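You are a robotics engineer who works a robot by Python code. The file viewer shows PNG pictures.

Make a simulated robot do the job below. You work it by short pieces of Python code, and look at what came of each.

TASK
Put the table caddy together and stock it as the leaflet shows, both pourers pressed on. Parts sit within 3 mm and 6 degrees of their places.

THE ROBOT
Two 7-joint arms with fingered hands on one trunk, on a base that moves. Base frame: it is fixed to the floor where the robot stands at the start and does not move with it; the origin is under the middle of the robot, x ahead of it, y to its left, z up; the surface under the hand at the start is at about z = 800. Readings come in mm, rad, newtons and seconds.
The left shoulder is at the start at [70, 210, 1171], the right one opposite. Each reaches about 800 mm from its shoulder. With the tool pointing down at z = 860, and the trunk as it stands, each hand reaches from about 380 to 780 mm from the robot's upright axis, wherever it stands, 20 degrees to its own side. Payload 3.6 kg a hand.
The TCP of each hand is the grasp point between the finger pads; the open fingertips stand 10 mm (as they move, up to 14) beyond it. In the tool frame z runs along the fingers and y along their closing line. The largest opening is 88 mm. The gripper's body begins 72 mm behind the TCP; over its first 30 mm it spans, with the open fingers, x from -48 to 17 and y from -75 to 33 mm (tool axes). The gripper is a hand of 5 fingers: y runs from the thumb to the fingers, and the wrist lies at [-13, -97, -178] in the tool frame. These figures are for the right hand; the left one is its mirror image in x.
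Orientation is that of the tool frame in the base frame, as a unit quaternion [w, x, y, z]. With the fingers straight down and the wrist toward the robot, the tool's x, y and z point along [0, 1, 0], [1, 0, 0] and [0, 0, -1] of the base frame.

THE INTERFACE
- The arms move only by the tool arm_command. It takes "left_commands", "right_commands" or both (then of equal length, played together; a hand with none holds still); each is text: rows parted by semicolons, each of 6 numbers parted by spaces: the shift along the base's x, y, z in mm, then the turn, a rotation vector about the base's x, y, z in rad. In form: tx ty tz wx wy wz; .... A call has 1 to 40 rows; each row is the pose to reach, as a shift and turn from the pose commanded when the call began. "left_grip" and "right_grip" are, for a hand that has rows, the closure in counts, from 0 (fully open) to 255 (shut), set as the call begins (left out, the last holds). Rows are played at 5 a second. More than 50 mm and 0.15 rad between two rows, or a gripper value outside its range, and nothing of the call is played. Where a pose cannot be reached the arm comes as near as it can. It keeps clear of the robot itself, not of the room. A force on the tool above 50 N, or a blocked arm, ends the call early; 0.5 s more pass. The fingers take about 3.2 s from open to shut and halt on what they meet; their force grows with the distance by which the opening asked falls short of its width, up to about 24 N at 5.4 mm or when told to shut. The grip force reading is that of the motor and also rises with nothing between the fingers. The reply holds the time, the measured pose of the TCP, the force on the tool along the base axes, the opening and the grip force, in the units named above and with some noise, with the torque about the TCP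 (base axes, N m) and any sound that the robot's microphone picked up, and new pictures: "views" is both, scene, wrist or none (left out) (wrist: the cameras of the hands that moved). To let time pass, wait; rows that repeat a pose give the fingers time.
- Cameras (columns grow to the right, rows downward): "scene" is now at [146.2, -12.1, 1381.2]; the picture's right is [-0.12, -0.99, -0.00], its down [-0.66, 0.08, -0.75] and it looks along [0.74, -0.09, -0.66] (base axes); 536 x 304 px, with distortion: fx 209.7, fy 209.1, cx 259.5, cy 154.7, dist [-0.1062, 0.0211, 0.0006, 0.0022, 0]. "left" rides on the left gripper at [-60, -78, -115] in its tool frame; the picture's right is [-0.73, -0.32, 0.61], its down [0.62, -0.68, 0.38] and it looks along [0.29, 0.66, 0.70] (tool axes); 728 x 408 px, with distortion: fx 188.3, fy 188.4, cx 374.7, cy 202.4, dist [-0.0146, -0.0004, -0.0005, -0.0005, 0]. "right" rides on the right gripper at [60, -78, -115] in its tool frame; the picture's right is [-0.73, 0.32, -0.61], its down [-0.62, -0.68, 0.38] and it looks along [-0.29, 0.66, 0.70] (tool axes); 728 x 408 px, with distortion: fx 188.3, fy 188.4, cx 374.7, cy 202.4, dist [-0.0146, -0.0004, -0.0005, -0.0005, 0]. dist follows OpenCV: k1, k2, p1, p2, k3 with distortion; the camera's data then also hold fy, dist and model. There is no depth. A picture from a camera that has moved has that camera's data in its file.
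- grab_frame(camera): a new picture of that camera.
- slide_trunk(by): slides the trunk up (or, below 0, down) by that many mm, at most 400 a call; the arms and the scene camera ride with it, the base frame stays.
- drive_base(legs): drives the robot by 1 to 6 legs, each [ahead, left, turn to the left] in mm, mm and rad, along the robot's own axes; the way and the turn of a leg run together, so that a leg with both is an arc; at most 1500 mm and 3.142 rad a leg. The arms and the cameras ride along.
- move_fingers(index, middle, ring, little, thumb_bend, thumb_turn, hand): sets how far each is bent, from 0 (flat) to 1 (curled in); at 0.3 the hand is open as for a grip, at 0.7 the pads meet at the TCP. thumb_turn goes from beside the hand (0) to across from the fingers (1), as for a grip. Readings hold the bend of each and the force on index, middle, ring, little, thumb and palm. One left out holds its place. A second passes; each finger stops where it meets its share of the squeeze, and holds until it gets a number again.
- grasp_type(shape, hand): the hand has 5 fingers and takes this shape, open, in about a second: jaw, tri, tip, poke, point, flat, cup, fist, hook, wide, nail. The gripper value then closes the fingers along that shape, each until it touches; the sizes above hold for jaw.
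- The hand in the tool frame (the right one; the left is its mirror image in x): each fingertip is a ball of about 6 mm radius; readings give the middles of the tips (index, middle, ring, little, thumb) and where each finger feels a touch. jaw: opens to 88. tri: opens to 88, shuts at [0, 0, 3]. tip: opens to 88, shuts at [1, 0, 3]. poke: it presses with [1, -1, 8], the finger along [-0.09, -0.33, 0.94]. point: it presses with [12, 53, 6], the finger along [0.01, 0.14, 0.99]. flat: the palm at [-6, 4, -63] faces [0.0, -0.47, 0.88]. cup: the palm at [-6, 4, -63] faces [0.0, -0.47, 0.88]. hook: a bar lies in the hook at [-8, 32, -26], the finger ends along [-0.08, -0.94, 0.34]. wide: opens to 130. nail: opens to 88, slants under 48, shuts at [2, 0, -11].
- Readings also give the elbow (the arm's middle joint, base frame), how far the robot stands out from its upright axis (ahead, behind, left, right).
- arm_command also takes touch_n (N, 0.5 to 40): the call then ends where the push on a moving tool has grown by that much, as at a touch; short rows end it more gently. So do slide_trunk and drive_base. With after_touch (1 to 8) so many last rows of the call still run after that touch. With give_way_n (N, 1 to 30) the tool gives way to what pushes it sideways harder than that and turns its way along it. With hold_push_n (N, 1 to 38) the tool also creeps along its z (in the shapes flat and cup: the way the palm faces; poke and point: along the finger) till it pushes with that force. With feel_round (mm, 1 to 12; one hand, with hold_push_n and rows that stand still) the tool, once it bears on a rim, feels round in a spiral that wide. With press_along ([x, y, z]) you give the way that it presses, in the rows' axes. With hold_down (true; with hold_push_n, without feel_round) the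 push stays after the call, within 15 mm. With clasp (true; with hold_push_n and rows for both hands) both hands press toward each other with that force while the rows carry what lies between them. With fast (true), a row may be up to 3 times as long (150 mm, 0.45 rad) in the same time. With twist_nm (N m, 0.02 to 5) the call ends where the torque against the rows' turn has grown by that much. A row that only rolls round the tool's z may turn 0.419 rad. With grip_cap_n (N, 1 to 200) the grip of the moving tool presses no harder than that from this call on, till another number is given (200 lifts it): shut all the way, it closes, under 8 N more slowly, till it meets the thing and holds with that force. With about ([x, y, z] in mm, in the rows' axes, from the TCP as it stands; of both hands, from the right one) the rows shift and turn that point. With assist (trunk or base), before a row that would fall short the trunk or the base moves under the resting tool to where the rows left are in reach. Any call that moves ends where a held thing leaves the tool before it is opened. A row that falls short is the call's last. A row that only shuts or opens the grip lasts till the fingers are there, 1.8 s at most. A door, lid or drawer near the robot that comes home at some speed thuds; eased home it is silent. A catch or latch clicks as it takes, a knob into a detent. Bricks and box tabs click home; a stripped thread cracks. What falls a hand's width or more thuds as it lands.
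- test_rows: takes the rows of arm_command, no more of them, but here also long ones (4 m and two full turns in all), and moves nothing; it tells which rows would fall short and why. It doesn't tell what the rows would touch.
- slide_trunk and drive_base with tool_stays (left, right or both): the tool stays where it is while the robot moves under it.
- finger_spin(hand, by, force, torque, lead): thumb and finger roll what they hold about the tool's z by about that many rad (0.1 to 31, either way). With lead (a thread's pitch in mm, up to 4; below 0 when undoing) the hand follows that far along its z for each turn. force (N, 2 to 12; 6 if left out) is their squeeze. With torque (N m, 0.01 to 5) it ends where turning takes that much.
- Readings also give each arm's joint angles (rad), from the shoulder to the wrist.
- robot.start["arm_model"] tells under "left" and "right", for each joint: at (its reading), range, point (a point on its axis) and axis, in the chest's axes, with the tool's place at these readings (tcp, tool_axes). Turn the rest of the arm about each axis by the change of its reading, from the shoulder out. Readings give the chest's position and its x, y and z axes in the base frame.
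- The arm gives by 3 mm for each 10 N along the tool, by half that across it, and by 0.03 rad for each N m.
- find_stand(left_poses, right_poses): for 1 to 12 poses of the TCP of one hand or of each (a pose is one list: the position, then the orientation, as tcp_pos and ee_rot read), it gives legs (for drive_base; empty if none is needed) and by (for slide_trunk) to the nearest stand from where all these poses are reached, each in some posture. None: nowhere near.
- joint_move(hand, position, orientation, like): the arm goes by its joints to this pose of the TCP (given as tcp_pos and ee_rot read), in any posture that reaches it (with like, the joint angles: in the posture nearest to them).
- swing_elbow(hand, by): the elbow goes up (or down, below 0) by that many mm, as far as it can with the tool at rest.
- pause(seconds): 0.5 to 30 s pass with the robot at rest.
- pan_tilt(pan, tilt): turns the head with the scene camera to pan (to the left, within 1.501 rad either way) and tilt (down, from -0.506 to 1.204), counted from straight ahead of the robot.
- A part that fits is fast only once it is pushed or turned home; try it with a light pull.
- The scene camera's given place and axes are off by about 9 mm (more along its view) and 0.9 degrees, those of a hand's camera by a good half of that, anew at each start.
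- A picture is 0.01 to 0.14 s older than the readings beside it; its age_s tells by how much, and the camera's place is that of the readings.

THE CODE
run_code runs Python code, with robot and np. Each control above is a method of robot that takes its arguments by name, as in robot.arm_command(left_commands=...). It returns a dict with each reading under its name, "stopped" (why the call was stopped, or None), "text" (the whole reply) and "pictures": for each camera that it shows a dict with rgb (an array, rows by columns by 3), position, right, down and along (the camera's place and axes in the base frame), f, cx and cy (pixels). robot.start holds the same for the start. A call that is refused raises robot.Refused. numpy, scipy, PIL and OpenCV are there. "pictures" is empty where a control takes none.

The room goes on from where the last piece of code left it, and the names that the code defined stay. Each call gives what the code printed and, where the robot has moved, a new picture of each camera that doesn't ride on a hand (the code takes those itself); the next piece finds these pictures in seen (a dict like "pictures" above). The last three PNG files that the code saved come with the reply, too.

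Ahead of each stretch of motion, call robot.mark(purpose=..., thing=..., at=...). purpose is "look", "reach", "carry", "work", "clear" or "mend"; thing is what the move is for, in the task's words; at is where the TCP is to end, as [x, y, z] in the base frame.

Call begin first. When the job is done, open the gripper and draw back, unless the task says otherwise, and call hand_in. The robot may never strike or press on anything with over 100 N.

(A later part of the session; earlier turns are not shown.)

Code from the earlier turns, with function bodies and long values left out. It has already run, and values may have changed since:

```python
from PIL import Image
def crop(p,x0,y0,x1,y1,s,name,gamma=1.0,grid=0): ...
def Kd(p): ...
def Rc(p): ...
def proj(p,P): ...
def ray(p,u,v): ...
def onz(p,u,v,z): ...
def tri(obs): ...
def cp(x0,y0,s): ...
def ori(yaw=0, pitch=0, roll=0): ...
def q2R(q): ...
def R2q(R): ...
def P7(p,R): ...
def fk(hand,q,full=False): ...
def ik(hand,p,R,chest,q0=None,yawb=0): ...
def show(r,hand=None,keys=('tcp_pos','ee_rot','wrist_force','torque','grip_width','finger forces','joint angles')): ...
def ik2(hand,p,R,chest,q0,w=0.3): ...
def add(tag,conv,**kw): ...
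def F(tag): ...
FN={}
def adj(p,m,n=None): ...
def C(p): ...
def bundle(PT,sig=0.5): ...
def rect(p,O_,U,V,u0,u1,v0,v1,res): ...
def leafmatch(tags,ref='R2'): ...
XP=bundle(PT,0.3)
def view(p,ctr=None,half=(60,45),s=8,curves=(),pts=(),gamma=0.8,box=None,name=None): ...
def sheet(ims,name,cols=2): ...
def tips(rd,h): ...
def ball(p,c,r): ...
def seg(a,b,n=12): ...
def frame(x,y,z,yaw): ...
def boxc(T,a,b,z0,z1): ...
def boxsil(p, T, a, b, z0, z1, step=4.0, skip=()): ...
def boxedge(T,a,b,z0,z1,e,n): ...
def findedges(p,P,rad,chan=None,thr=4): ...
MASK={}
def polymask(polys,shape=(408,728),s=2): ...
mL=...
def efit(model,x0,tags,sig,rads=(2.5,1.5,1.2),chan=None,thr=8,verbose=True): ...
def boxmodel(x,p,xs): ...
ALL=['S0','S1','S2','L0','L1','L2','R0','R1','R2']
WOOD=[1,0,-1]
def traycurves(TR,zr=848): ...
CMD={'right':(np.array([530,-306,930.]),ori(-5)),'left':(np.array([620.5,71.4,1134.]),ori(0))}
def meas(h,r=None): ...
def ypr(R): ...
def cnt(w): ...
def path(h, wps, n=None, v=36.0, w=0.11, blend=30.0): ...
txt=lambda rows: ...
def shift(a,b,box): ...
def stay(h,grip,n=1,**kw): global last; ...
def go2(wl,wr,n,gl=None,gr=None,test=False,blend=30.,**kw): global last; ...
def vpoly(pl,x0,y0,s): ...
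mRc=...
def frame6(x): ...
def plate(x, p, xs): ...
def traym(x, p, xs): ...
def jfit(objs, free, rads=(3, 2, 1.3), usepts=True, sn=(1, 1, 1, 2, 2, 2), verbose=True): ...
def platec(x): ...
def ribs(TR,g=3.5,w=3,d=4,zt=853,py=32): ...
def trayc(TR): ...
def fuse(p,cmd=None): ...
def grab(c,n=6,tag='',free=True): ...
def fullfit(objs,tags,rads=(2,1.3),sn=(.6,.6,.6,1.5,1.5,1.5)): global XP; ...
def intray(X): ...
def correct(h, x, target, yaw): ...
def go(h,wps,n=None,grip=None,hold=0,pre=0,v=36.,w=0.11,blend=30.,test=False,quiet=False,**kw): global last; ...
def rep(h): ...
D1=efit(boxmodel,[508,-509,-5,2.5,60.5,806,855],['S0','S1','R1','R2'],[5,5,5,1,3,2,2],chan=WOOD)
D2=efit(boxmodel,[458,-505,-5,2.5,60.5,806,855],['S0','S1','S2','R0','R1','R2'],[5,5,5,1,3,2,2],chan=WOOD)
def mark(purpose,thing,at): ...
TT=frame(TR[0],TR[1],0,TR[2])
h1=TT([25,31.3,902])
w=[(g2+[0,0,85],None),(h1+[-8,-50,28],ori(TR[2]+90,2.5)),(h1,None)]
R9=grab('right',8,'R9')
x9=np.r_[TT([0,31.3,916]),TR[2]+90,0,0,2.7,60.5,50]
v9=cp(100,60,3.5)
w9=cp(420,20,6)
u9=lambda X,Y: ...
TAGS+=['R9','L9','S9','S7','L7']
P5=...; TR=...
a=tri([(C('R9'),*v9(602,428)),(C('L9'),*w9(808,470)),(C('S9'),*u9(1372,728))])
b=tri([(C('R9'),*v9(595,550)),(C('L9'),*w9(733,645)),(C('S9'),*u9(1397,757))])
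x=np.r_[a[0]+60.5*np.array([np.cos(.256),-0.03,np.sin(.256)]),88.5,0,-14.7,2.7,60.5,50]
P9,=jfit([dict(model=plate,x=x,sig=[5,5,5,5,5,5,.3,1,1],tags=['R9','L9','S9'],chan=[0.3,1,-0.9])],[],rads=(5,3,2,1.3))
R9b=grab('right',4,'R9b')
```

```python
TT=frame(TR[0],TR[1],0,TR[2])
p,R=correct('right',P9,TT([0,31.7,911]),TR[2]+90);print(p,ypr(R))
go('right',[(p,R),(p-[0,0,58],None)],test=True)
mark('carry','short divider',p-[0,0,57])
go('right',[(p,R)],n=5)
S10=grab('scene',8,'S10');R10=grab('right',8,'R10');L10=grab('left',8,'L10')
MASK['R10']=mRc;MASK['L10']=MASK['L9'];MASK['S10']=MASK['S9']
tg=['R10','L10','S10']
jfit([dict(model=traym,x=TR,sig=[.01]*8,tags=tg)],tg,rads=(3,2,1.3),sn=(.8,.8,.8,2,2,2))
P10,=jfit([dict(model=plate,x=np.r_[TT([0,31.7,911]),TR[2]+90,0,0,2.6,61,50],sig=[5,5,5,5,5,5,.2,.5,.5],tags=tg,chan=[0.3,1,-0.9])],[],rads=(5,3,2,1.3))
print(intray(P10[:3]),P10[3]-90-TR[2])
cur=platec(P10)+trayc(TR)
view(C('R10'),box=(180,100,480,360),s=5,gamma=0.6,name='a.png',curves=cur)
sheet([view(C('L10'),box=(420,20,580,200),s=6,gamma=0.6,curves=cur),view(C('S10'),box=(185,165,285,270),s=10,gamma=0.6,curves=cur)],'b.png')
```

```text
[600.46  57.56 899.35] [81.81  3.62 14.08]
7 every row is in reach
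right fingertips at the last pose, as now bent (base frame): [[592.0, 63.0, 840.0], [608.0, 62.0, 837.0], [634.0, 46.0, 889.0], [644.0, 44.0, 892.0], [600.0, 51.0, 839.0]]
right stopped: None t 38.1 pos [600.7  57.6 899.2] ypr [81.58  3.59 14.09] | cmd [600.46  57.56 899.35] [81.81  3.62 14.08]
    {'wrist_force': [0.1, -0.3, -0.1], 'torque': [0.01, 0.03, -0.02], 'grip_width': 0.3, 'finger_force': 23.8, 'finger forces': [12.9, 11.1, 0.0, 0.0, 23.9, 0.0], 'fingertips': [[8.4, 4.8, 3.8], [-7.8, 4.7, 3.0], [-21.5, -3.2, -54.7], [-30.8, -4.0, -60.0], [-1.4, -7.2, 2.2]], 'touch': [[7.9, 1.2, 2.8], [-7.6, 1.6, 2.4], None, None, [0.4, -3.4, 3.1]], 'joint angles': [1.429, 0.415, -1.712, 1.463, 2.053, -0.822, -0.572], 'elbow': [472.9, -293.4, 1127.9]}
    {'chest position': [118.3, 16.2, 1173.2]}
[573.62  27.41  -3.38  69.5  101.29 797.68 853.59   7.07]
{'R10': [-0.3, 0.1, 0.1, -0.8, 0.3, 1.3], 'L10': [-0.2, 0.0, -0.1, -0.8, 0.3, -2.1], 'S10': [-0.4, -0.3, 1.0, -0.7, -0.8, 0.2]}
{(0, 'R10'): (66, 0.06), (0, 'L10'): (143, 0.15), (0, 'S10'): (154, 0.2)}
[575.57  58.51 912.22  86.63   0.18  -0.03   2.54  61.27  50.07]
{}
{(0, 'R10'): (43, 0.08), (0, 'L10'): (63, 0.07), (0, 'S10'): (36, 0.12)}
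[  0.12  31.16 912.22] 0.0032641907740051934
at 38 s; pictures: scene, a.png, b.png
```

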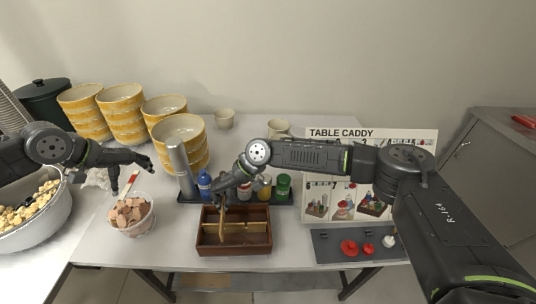

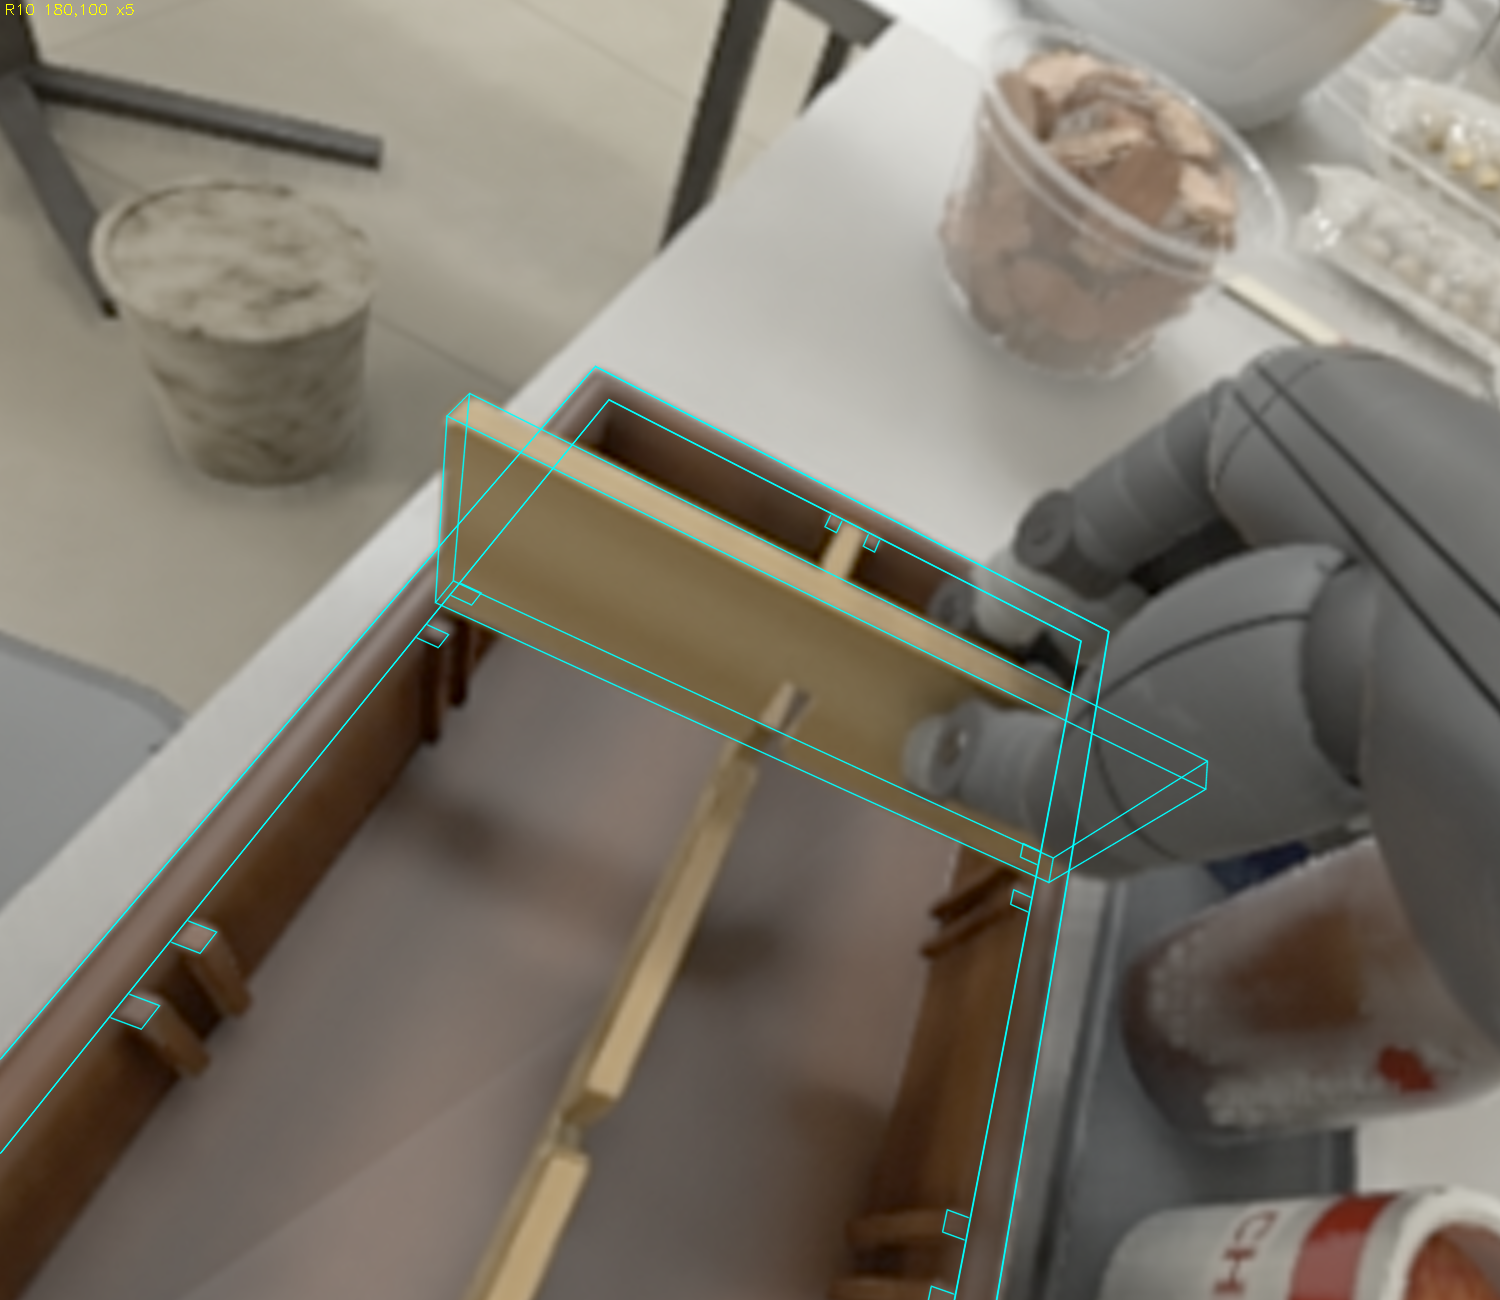

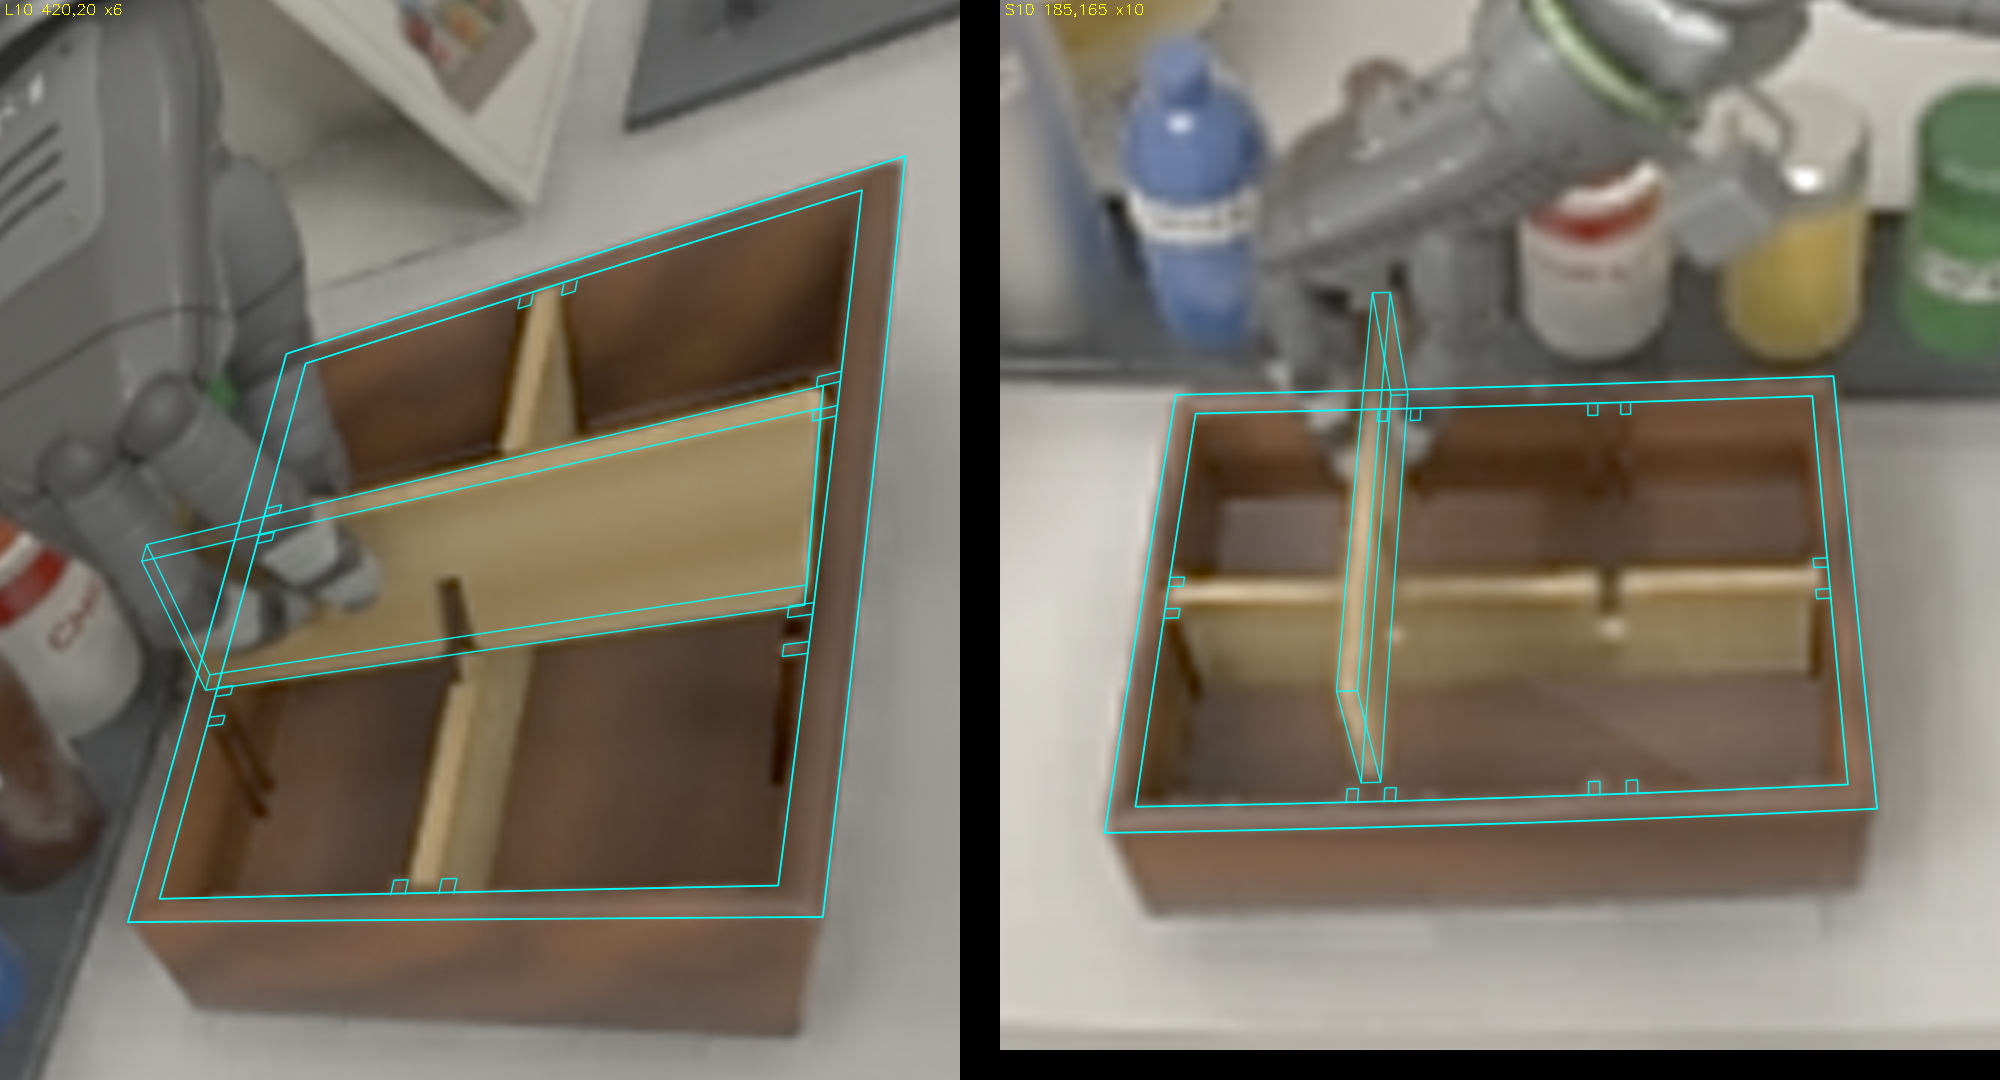

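```python
p=CMD['right'][0]+[-0.05,0.6,-4]
go('right',[(p,None),(p-[0,0,14],None)],n=6,blend=2,touch_n=2.5)
R11=grab('right',4,'R11');L11=grab('left',4,'L11');FN['L11']=FN['L10']
x=P10.copy();x[:3]+=[0,0.6,-18]
sheet([view(C('R11'),box=(200,120,460,340),s=4,gamma=0.6,curves=platec(x)),view(C('L11'),box=(420,40,580,187),s=6,gamma=0.6,curves=platec(x))],'a.png')
```

```text
right stopped: None t 39.8 pos [601.   57.8 881.9] ypr [81.58  3.59 14.09] | cmd [600.41  58.16 881.35] [81.81  3.62 14.08]
    {'wrist_force': [0.0, 0.5, -0.2], 'torque': [0.0, -0.02, 0.03], 'grip_width': 0.3, 'finger_force': 24.2, 'finger forces': [12.9, 11.2, 0.0, 0.0, 23.8, 0.1], 'fingertips': [[8.4, 4.8, 3.8], [-7.8, 4.7, 3.0], [-21.5, -3.2, -54.7], [-30.8, -4.0, -60.0], [-1.4, -7.2, 2.2]], 'touch': [[8.0, 0.6, 5.0], [-7.7, 2.0, 2.5], None, None, [-0.8, -4.2, 2.5]], 'joint angles': [1.393, 0.403, -1.712, 1.435, 2.039, -0.808, -0.597], 'elbow': [471.2, -291.0, 1117.4]}
    {'chest position': [118.3, 16.3, 1173.2]}
at 40 s; pictures: scene
```

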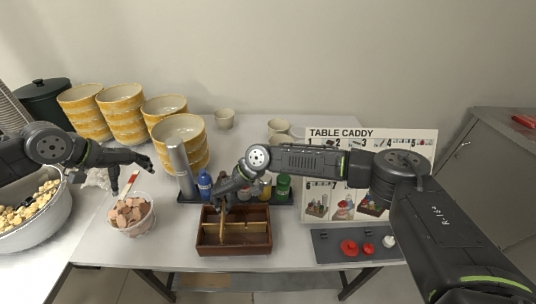

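View /workdir/runs/start0/a.png

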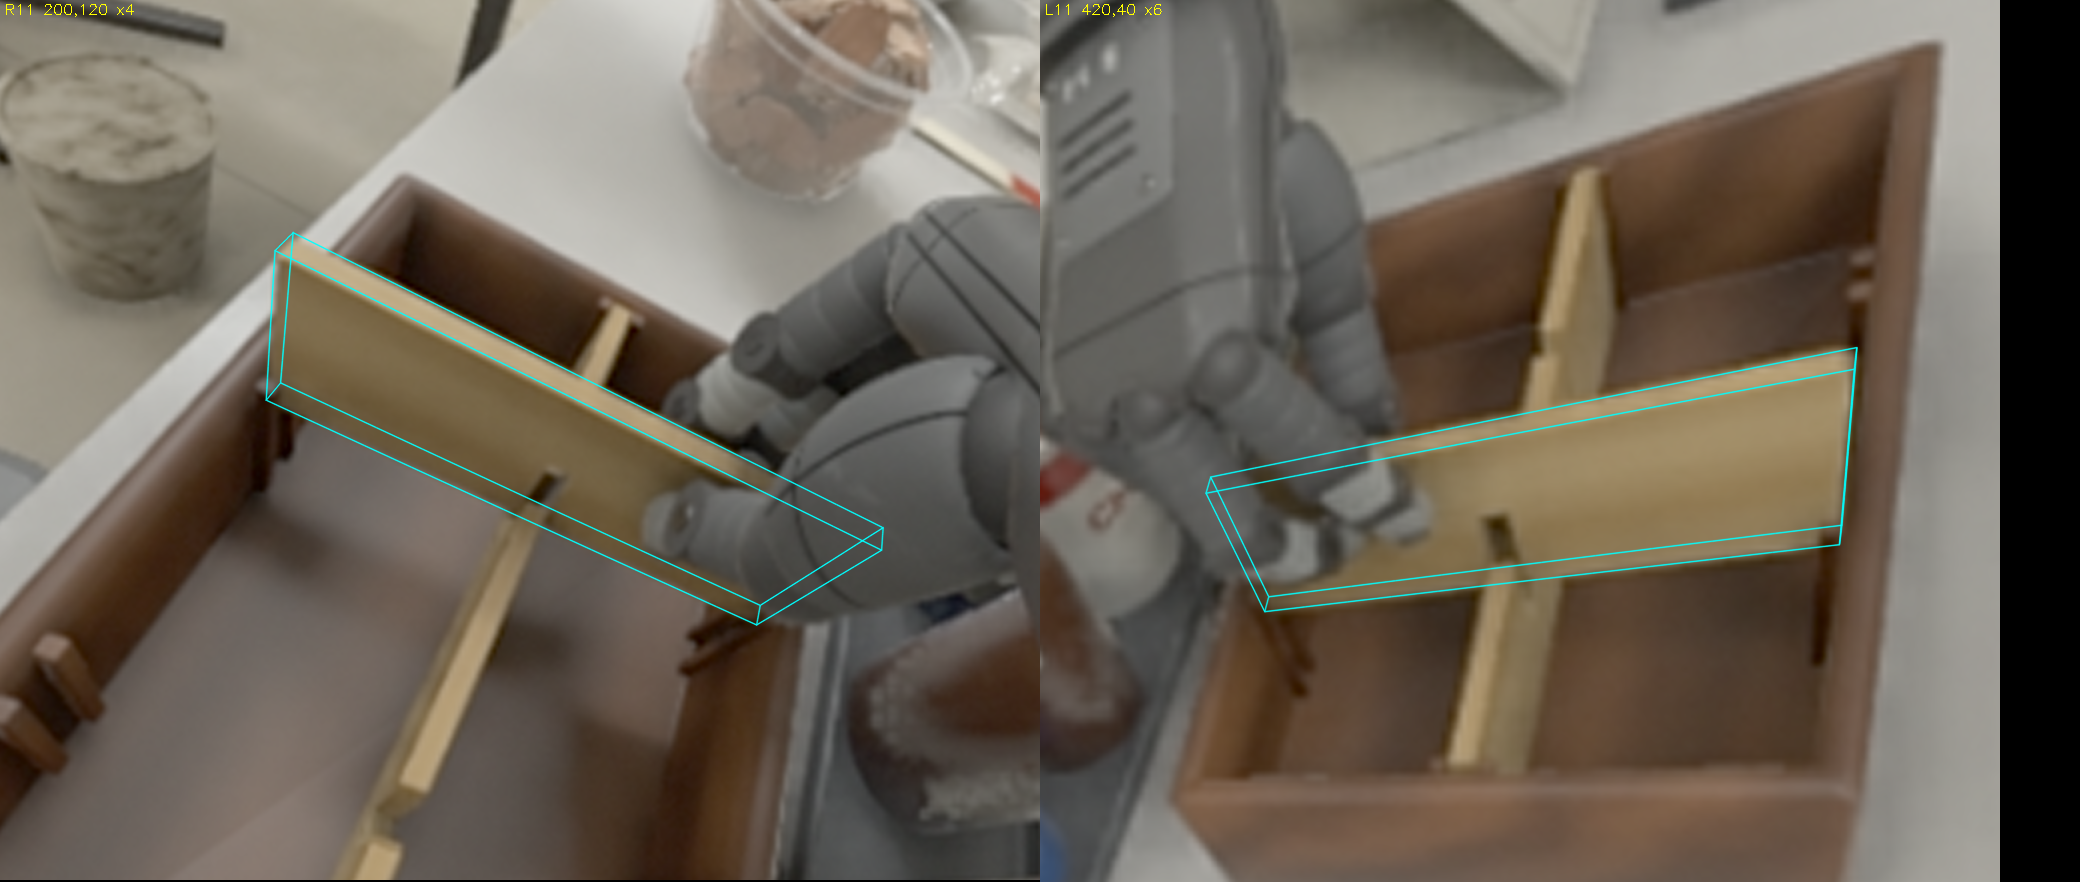

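```python
_sheet=sheet
def sheet(ims,name,cols=2):
    _sheet(ims,name,cols);im=Image.open(name)
    if max(im.size)>2000:
        k=2000/max(im.size);im.resize((int(im.width*k),int(im.height*k)),Image.LANCZOS).save(name);print('scaled',name,k)
go('right',[(CMD['right'][0]-[0,0,43],None)],n=11,touch_n=4)
R12=grab('right',4,'R12',False);L12=grab('left',4,'L12');FN['L12']=FN['L10']
x=np.r_[TT([0,31.7,854.5]),TR[2]+90,0,0,2.5,61,50]
sheet([view(C('R12'),box=(200,120,450,340),s=4,gamma=0.6),view(C('L12'),box=(420,40,580,187),s=6,gamma=0.6,curves=platec(x))],'a.png')
```

```text
right stopped: stopped in row 11 (right hand): the force on the tool changed by as much as was asked; the commanded pose now lies on the row's line, as far along as the tool got t 42.7 pos [599.6  58.1 841.9] ypr [81.58  3.59 14.09] | cmd [600.41  58.16 841.89] [81.81  3.62 14.08]
    {'wrist_force': [0.3, 1.4, 1.1], 'torque': [0.01, 0.04, 0.03], 'grip_width': 0.3, 'finger_force': 24.4, 'finger forces': [12.5, 11.4, 0.0, 0.0, 23.1, 0.2], 'fingertips': [[6.9, 4.1, 3.1], [-7.8, 4.7, 3.0], [-21.5, -3.2, -54.7], [-30.8, -4.0, -60.0], [-1.4, -7.2, 2.2]], 'touch': [[7.1, 1.0, 3.9], [-8.0, 1.8, 2.8], None, None, [-0.6, -4.5, 2.7]], 'joint angles': [1.321, 0.375, -1.728, 1.367, 2.037, -0.775, -0.67], 'elbow': [474.5, -283.0, 1094.6]}
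    {'chest position': [118.2, 16.4, 1173.0]}
at 43 s; pictures: scene, a.png
```

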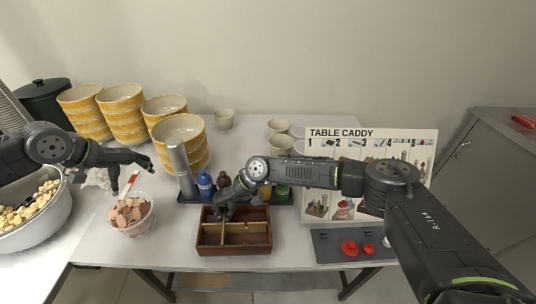

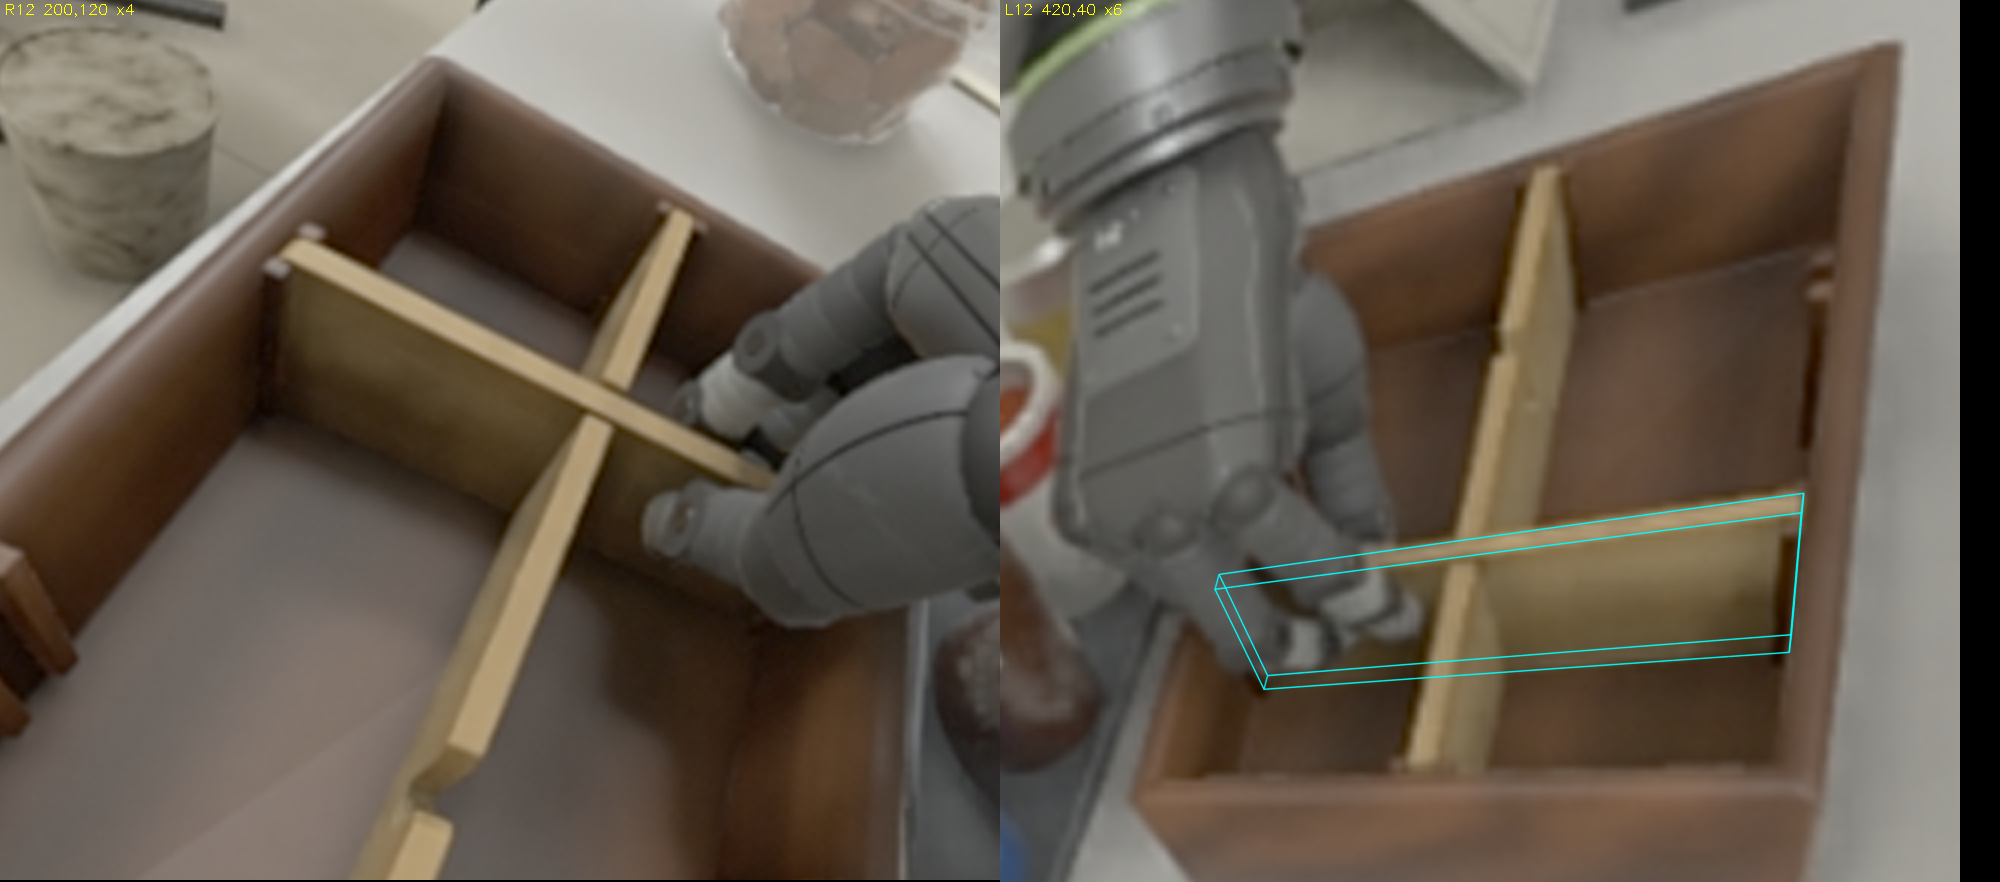

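```python
D1=efit(boxmodel,D1,['S0','S1','R1','R2'],[5,5,5,1,3,2,2],chan=WOOD)
D2=efit(boxmodel,D2,['S0','S1','S2','R0','R1','R2'],[5,5,5,1,3,2,2],chan=WOOD)
g1=frame(D1[0],D1[1],0,-4.9)([-0.3,-22,841]);print(g1)
w=[(CMD['right'][0]+[0,0,72],None),([g1[0],g1[1],915],ori(-6.9,3)),(g1,None)]
go('right',w,blend=35,test=True)
mark('clear','short divider',CMD['right'][0])
stay('right',cnt(22))
mark('reach','second short divider',g1)
go('right',w,blend=35)
S13=grab('scene',8,'S13');R13=grab('right',6,'R13');L13=grab('left',8,'L13');FN['L13']=FN['L7']
cur=boxc(frame(D1[0],D1[1],0,D1[2]),2.5,61,804.5,854.5)
view(C('R13'),box=(100,0,560,380),s=4,curves=cur,gamma=0.7,name='a.png')
sheet([view(C('L13'),box=(430,30,580,200),s=6,gamma=0.6,curves=trayc(TR)),view(C('S13'),[574,30,840],(45,50),10,gamma=0.6,curves=trayc(TR))],'b.png')
```

```text
[ 507.61 -511.92   -4.8     2.8    60.66  807.7   855.67] {'S0': (61, 0.16), 'S1': (62, 0.18), 'R1': (70, 0.09), 'R2': (60, 0.14)}
[ 457.63 -507.89   -4.76    2.91   60.4   809.01  855.89] {'S0': (64, 0.17), 'S1': (69, 0.13), 'S2': (69, 0.11), 'R0': (33, 0.2), 'R1': (69, 0.08), 'R2': (68, 0.17)}
[ 505.43 -533.82  841.  ]
24 every row is in reach
right fingertips at the last pose, as now bent (base frame): [[510.0, -527.0, 838.0], [510.0, -542.0, 839.0], [496.0, -555.0, 896.0], [495.0, -564.0, 901.0], [498.0, -534.0, 839.0]]
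right stopped: None t 44.6 pos [599.6  58.  841.9] ypr [81.58  3.59 14.09] | cmd [600.41  58.16 841.89] [81.81  3.62 14.08]
    {'wrist_force': [0.5, 0.5, 0.1], 'mean force': [0.06, 0.68, 0.36], 'torque': [0.03, 0.05, 0.02], 'grip_width': 21.7, 'finger_force': 0.2, 'finger forces': [0.1, 0.0, 0.0, 0.0, 0.0, 0.1], 'fingertips': [[7.1, 15.8, 2.7], [-7.8, 17.3, 3.6], [-21.0, -5.6, -47.0], [-31.1, -5.8, -52.2], [0.2, -17.8, 2.7]], 'joint angles': [1.321, 0.377, -1.728, 1.367, 2.037, -0.775, -0.67], 'elbow': [474.5, -283.0, 1094.6]}
    {'chest position': [118.3, 16.3, 1173.1]}
right stopped: None t 50.9 pos [ 505.6 -532.7  841.3] ypr [-6.65  2.67  0.07] | cmd [ 505.43 -533.82  841.  ] [-6.9  3.   0. ]
    {'wrist_force': [0.1, -0.2, -0.6], 'torque': [0.0, 0.03, 0.01], 'grip_width': 21.7, 'finger_force': 0.0, 'finger forces': [0.0, 0.1, 0.0, 0.0, 0.0, 0.0], 'fingertips': [[7.1, 15.8, 2.7], [-7.8, 17.3, 3.6], [-21.0, -5.6, -47.0], [-30.6, -7.2, -52.3], [0.2, -17.8, 2.7]], 'joint angles': [1.653, 1.796, -2.147, 1.742, 1.302, -0.398, 0.222], 'elbow': [141.5, -500.1, 1153.6]}
    {'chest position': [116.6, 13.7, 1172.2]}
at 51 s; pictures: scene, a.png, b.png
```

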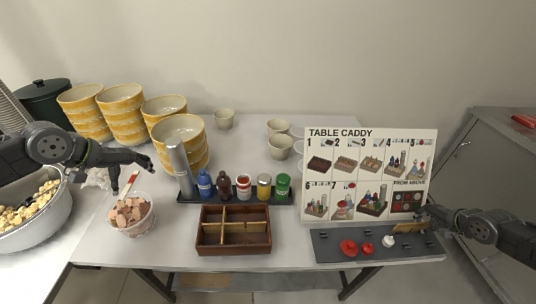

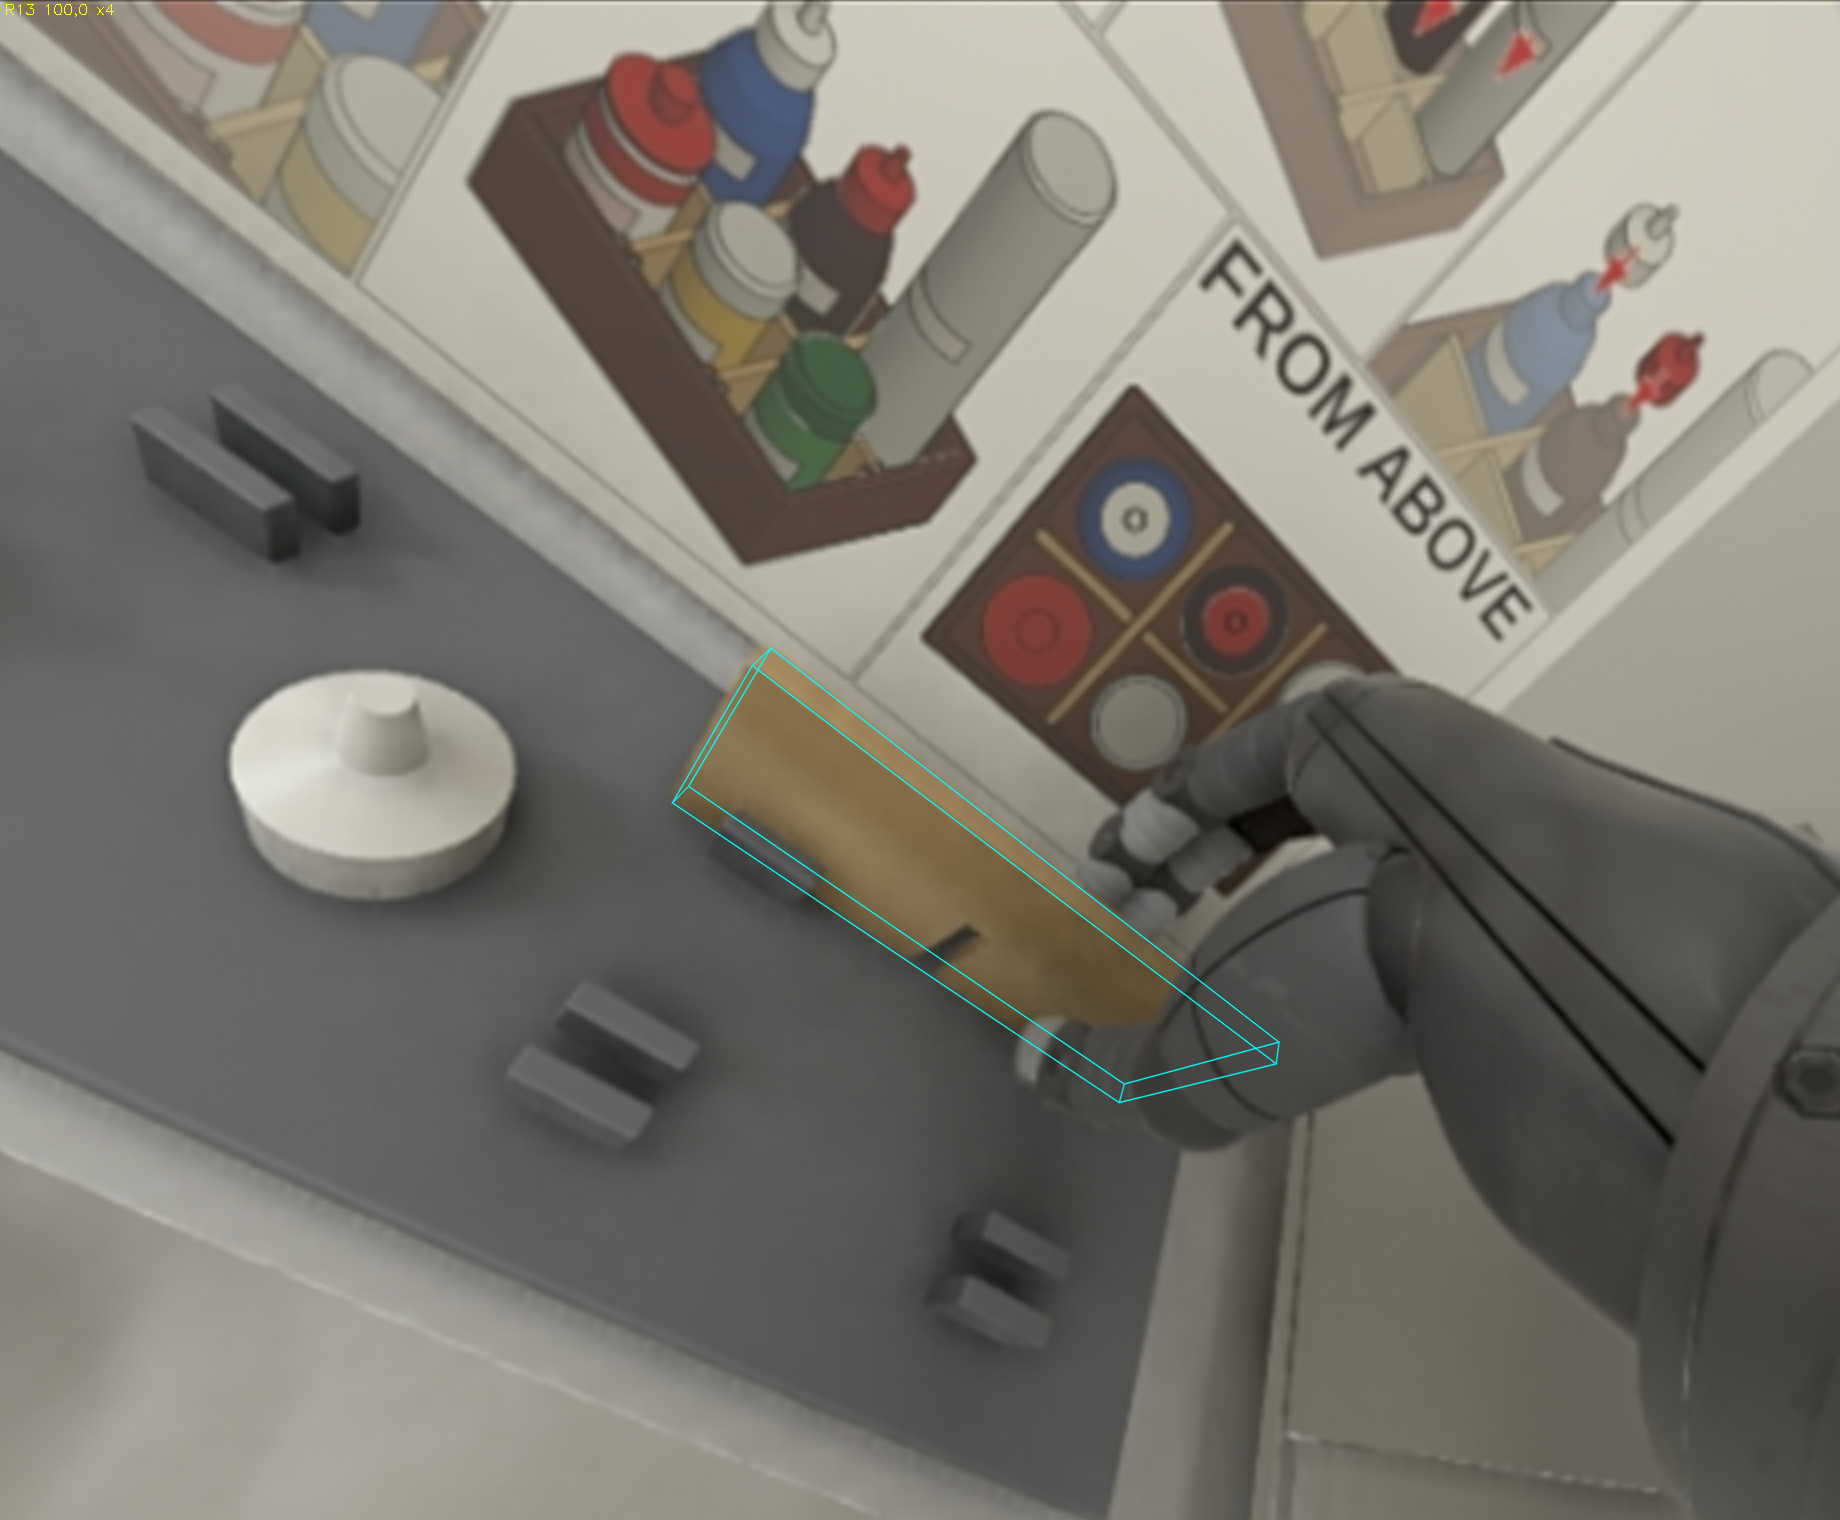

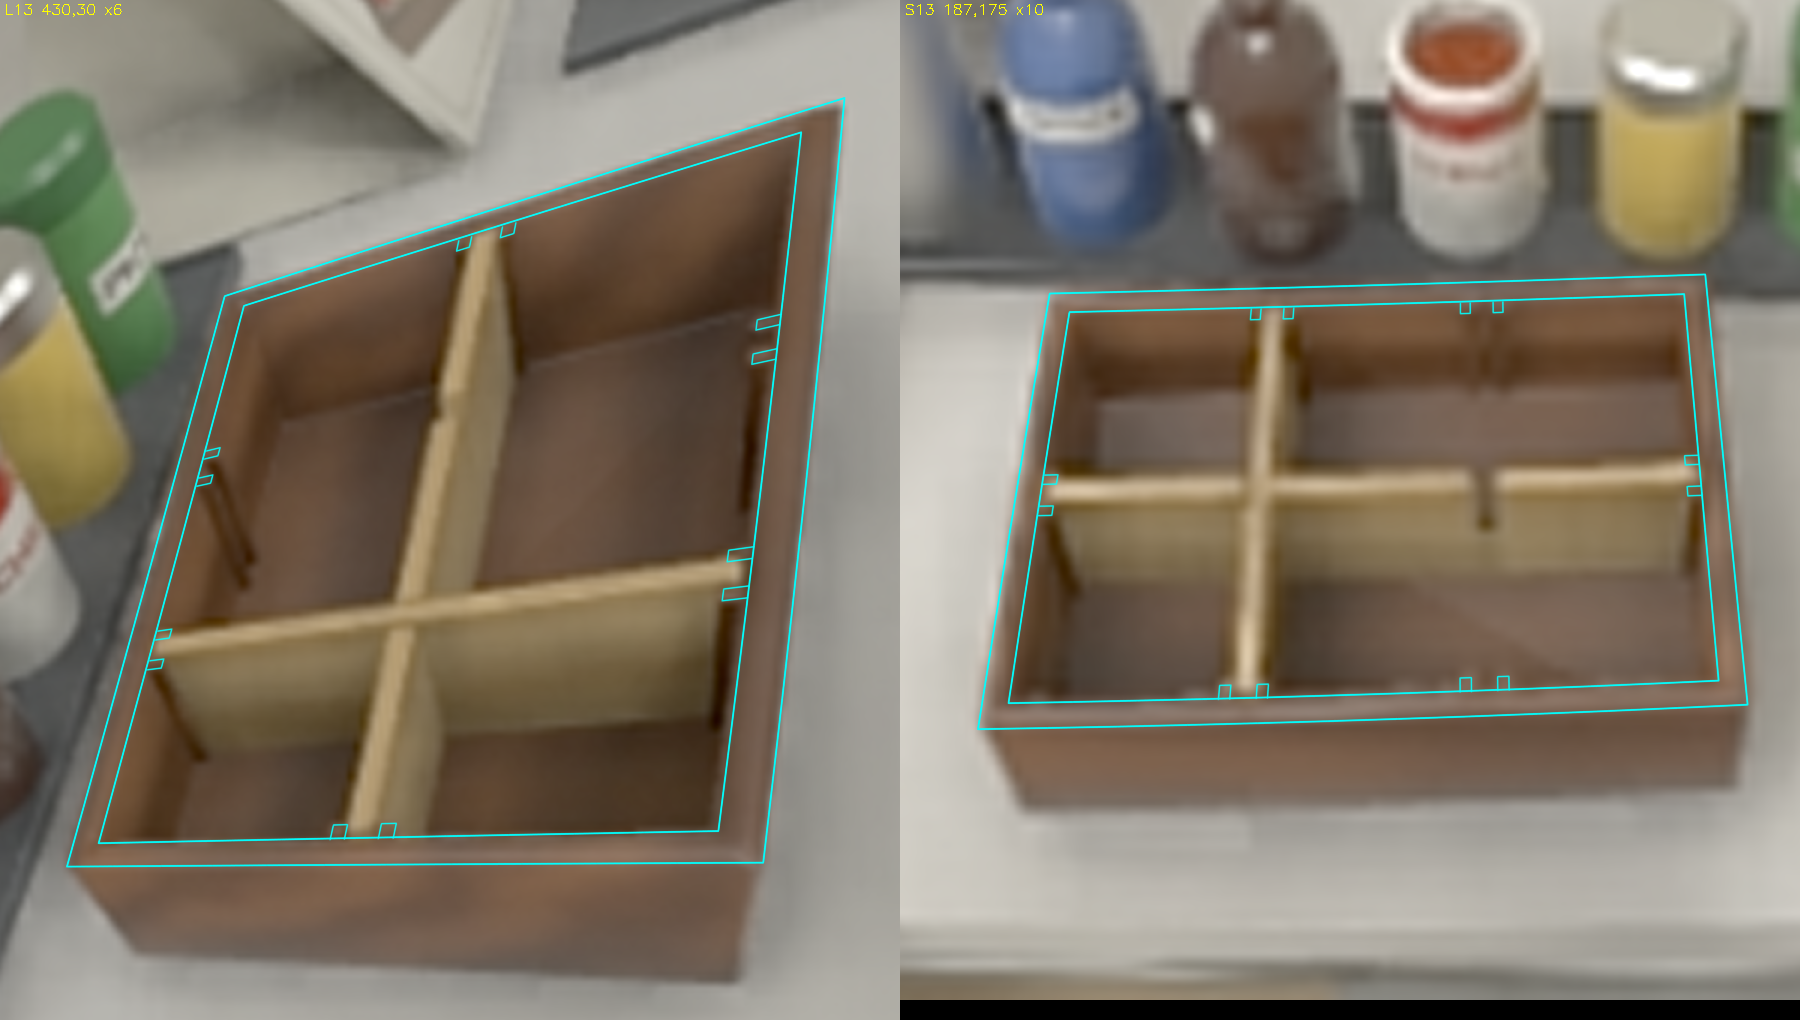

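```python
stay('right',255)
h2=TT([22,-32,904])
w=[(g1+[0,0,85],None),(h2+[-10,-40,24],ori(TR[2]+88,3)),(h2,None)]
mark('carry','second short divider',h2-[0,0,62])
go('right',w)
S14=grab('scene',8,'S14');R14=grab('right',8,'R14');L14=grab('left',8,'L14')
x9=np.r_[TT([0,-31.7,918]),TR[2]+90,0,0,2.6,61,50]
cur=platec(x9)+trayc(TR)
view(C('R14'),box=(180,100,480,360),s=5,gamma=0.6,name='a.png',curves=cur)
sheet([view(C('L14'),box=(420,0,580,180),s=6,gamma=0.6,curves=cur),view(C('S14'),box=(185,165,285,270),s=10,gamma=0.6,curves=cur)],'b.png')
view(C('R14'),box=(0,0,728,408),s=2,gamma=0.7,name='c.png');
```

```text
right stopped: None t 52.8 pos [ 505.7 -532.8  841.3] ypr [-6.65  2.67  0.07] | cmd [ 505.43 -533.82  841.  ] [-6.9  3.   0. ]
    {'wrist_force': [1.1, -0.5, -0.7], 'mean force': [0.22, 0.02, 0.19], 'torque': [-0.01, 0.0, -0.03], 'grip_width': 0.0, 'finger_force': 23.8, 'finger forces': [12.9, 12.1, 0.1, 0.1, 24.6, 0.1], 'fingertips': [[10.0, 4.0, 2.9], [-6.2, 5.0, 3.5], [-21.5, -5.8, -50.9], [-30.2, -6.5, -55.8], [1.0, -7.3, 2.2]], 'touch': [[10.2, 1.5, 2.6], [-7.1, 2.4, 2.9], None, None, [1.1, -2.9, 2.4]], 'joint angles': [1.653, 1.796, -2.147, 1.744, 1.299, -0.398, 0.225], 'elbow': [141.5, -500.1, 1153.6]}
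    {'chest position': [116.8, 13.6, 1172.2]}
right stopped: None t 57.9 pos [593.4  -4.9 905.1] ypr [84.61  2.86  0.13] | cmd [593.7   -5.83 904.  ] [84.62  3.    0.  ]
    {'wrist_force': [-0.4, -0.7, -0.8], 'torque': [0.0, -0.01, -0.01], 'grip_width': 0.0, 'finger_force': 23.8, 'finger forces': [11.5, 12.4, 0.0, 0.0, 23.9, 0.0], 'fingertips': [[7.5, 6.5, 3.7], [-8.4, 4.7, 3.2], [-20.8, -3.8, -55.2], [-30.8, -5.5, -59.0], [0.1, -5.9, 1.3]], 'touch': [[7.3, 2.8, 2.8], [-7.3, 1.2, 2.6], None, None, [-0.6, -3.2, 1.6]], 'joint angles': [1.545, 0.632, -1.834, 1.754, 1.855, -0.665, -0.555], 'elbow': [448.6, -352.3, 1157.0]}
    {'chest position': [118.2, 14.8, 1171.6]}
at 58 s; pictures: scene, a.png, b.png, c.png
```

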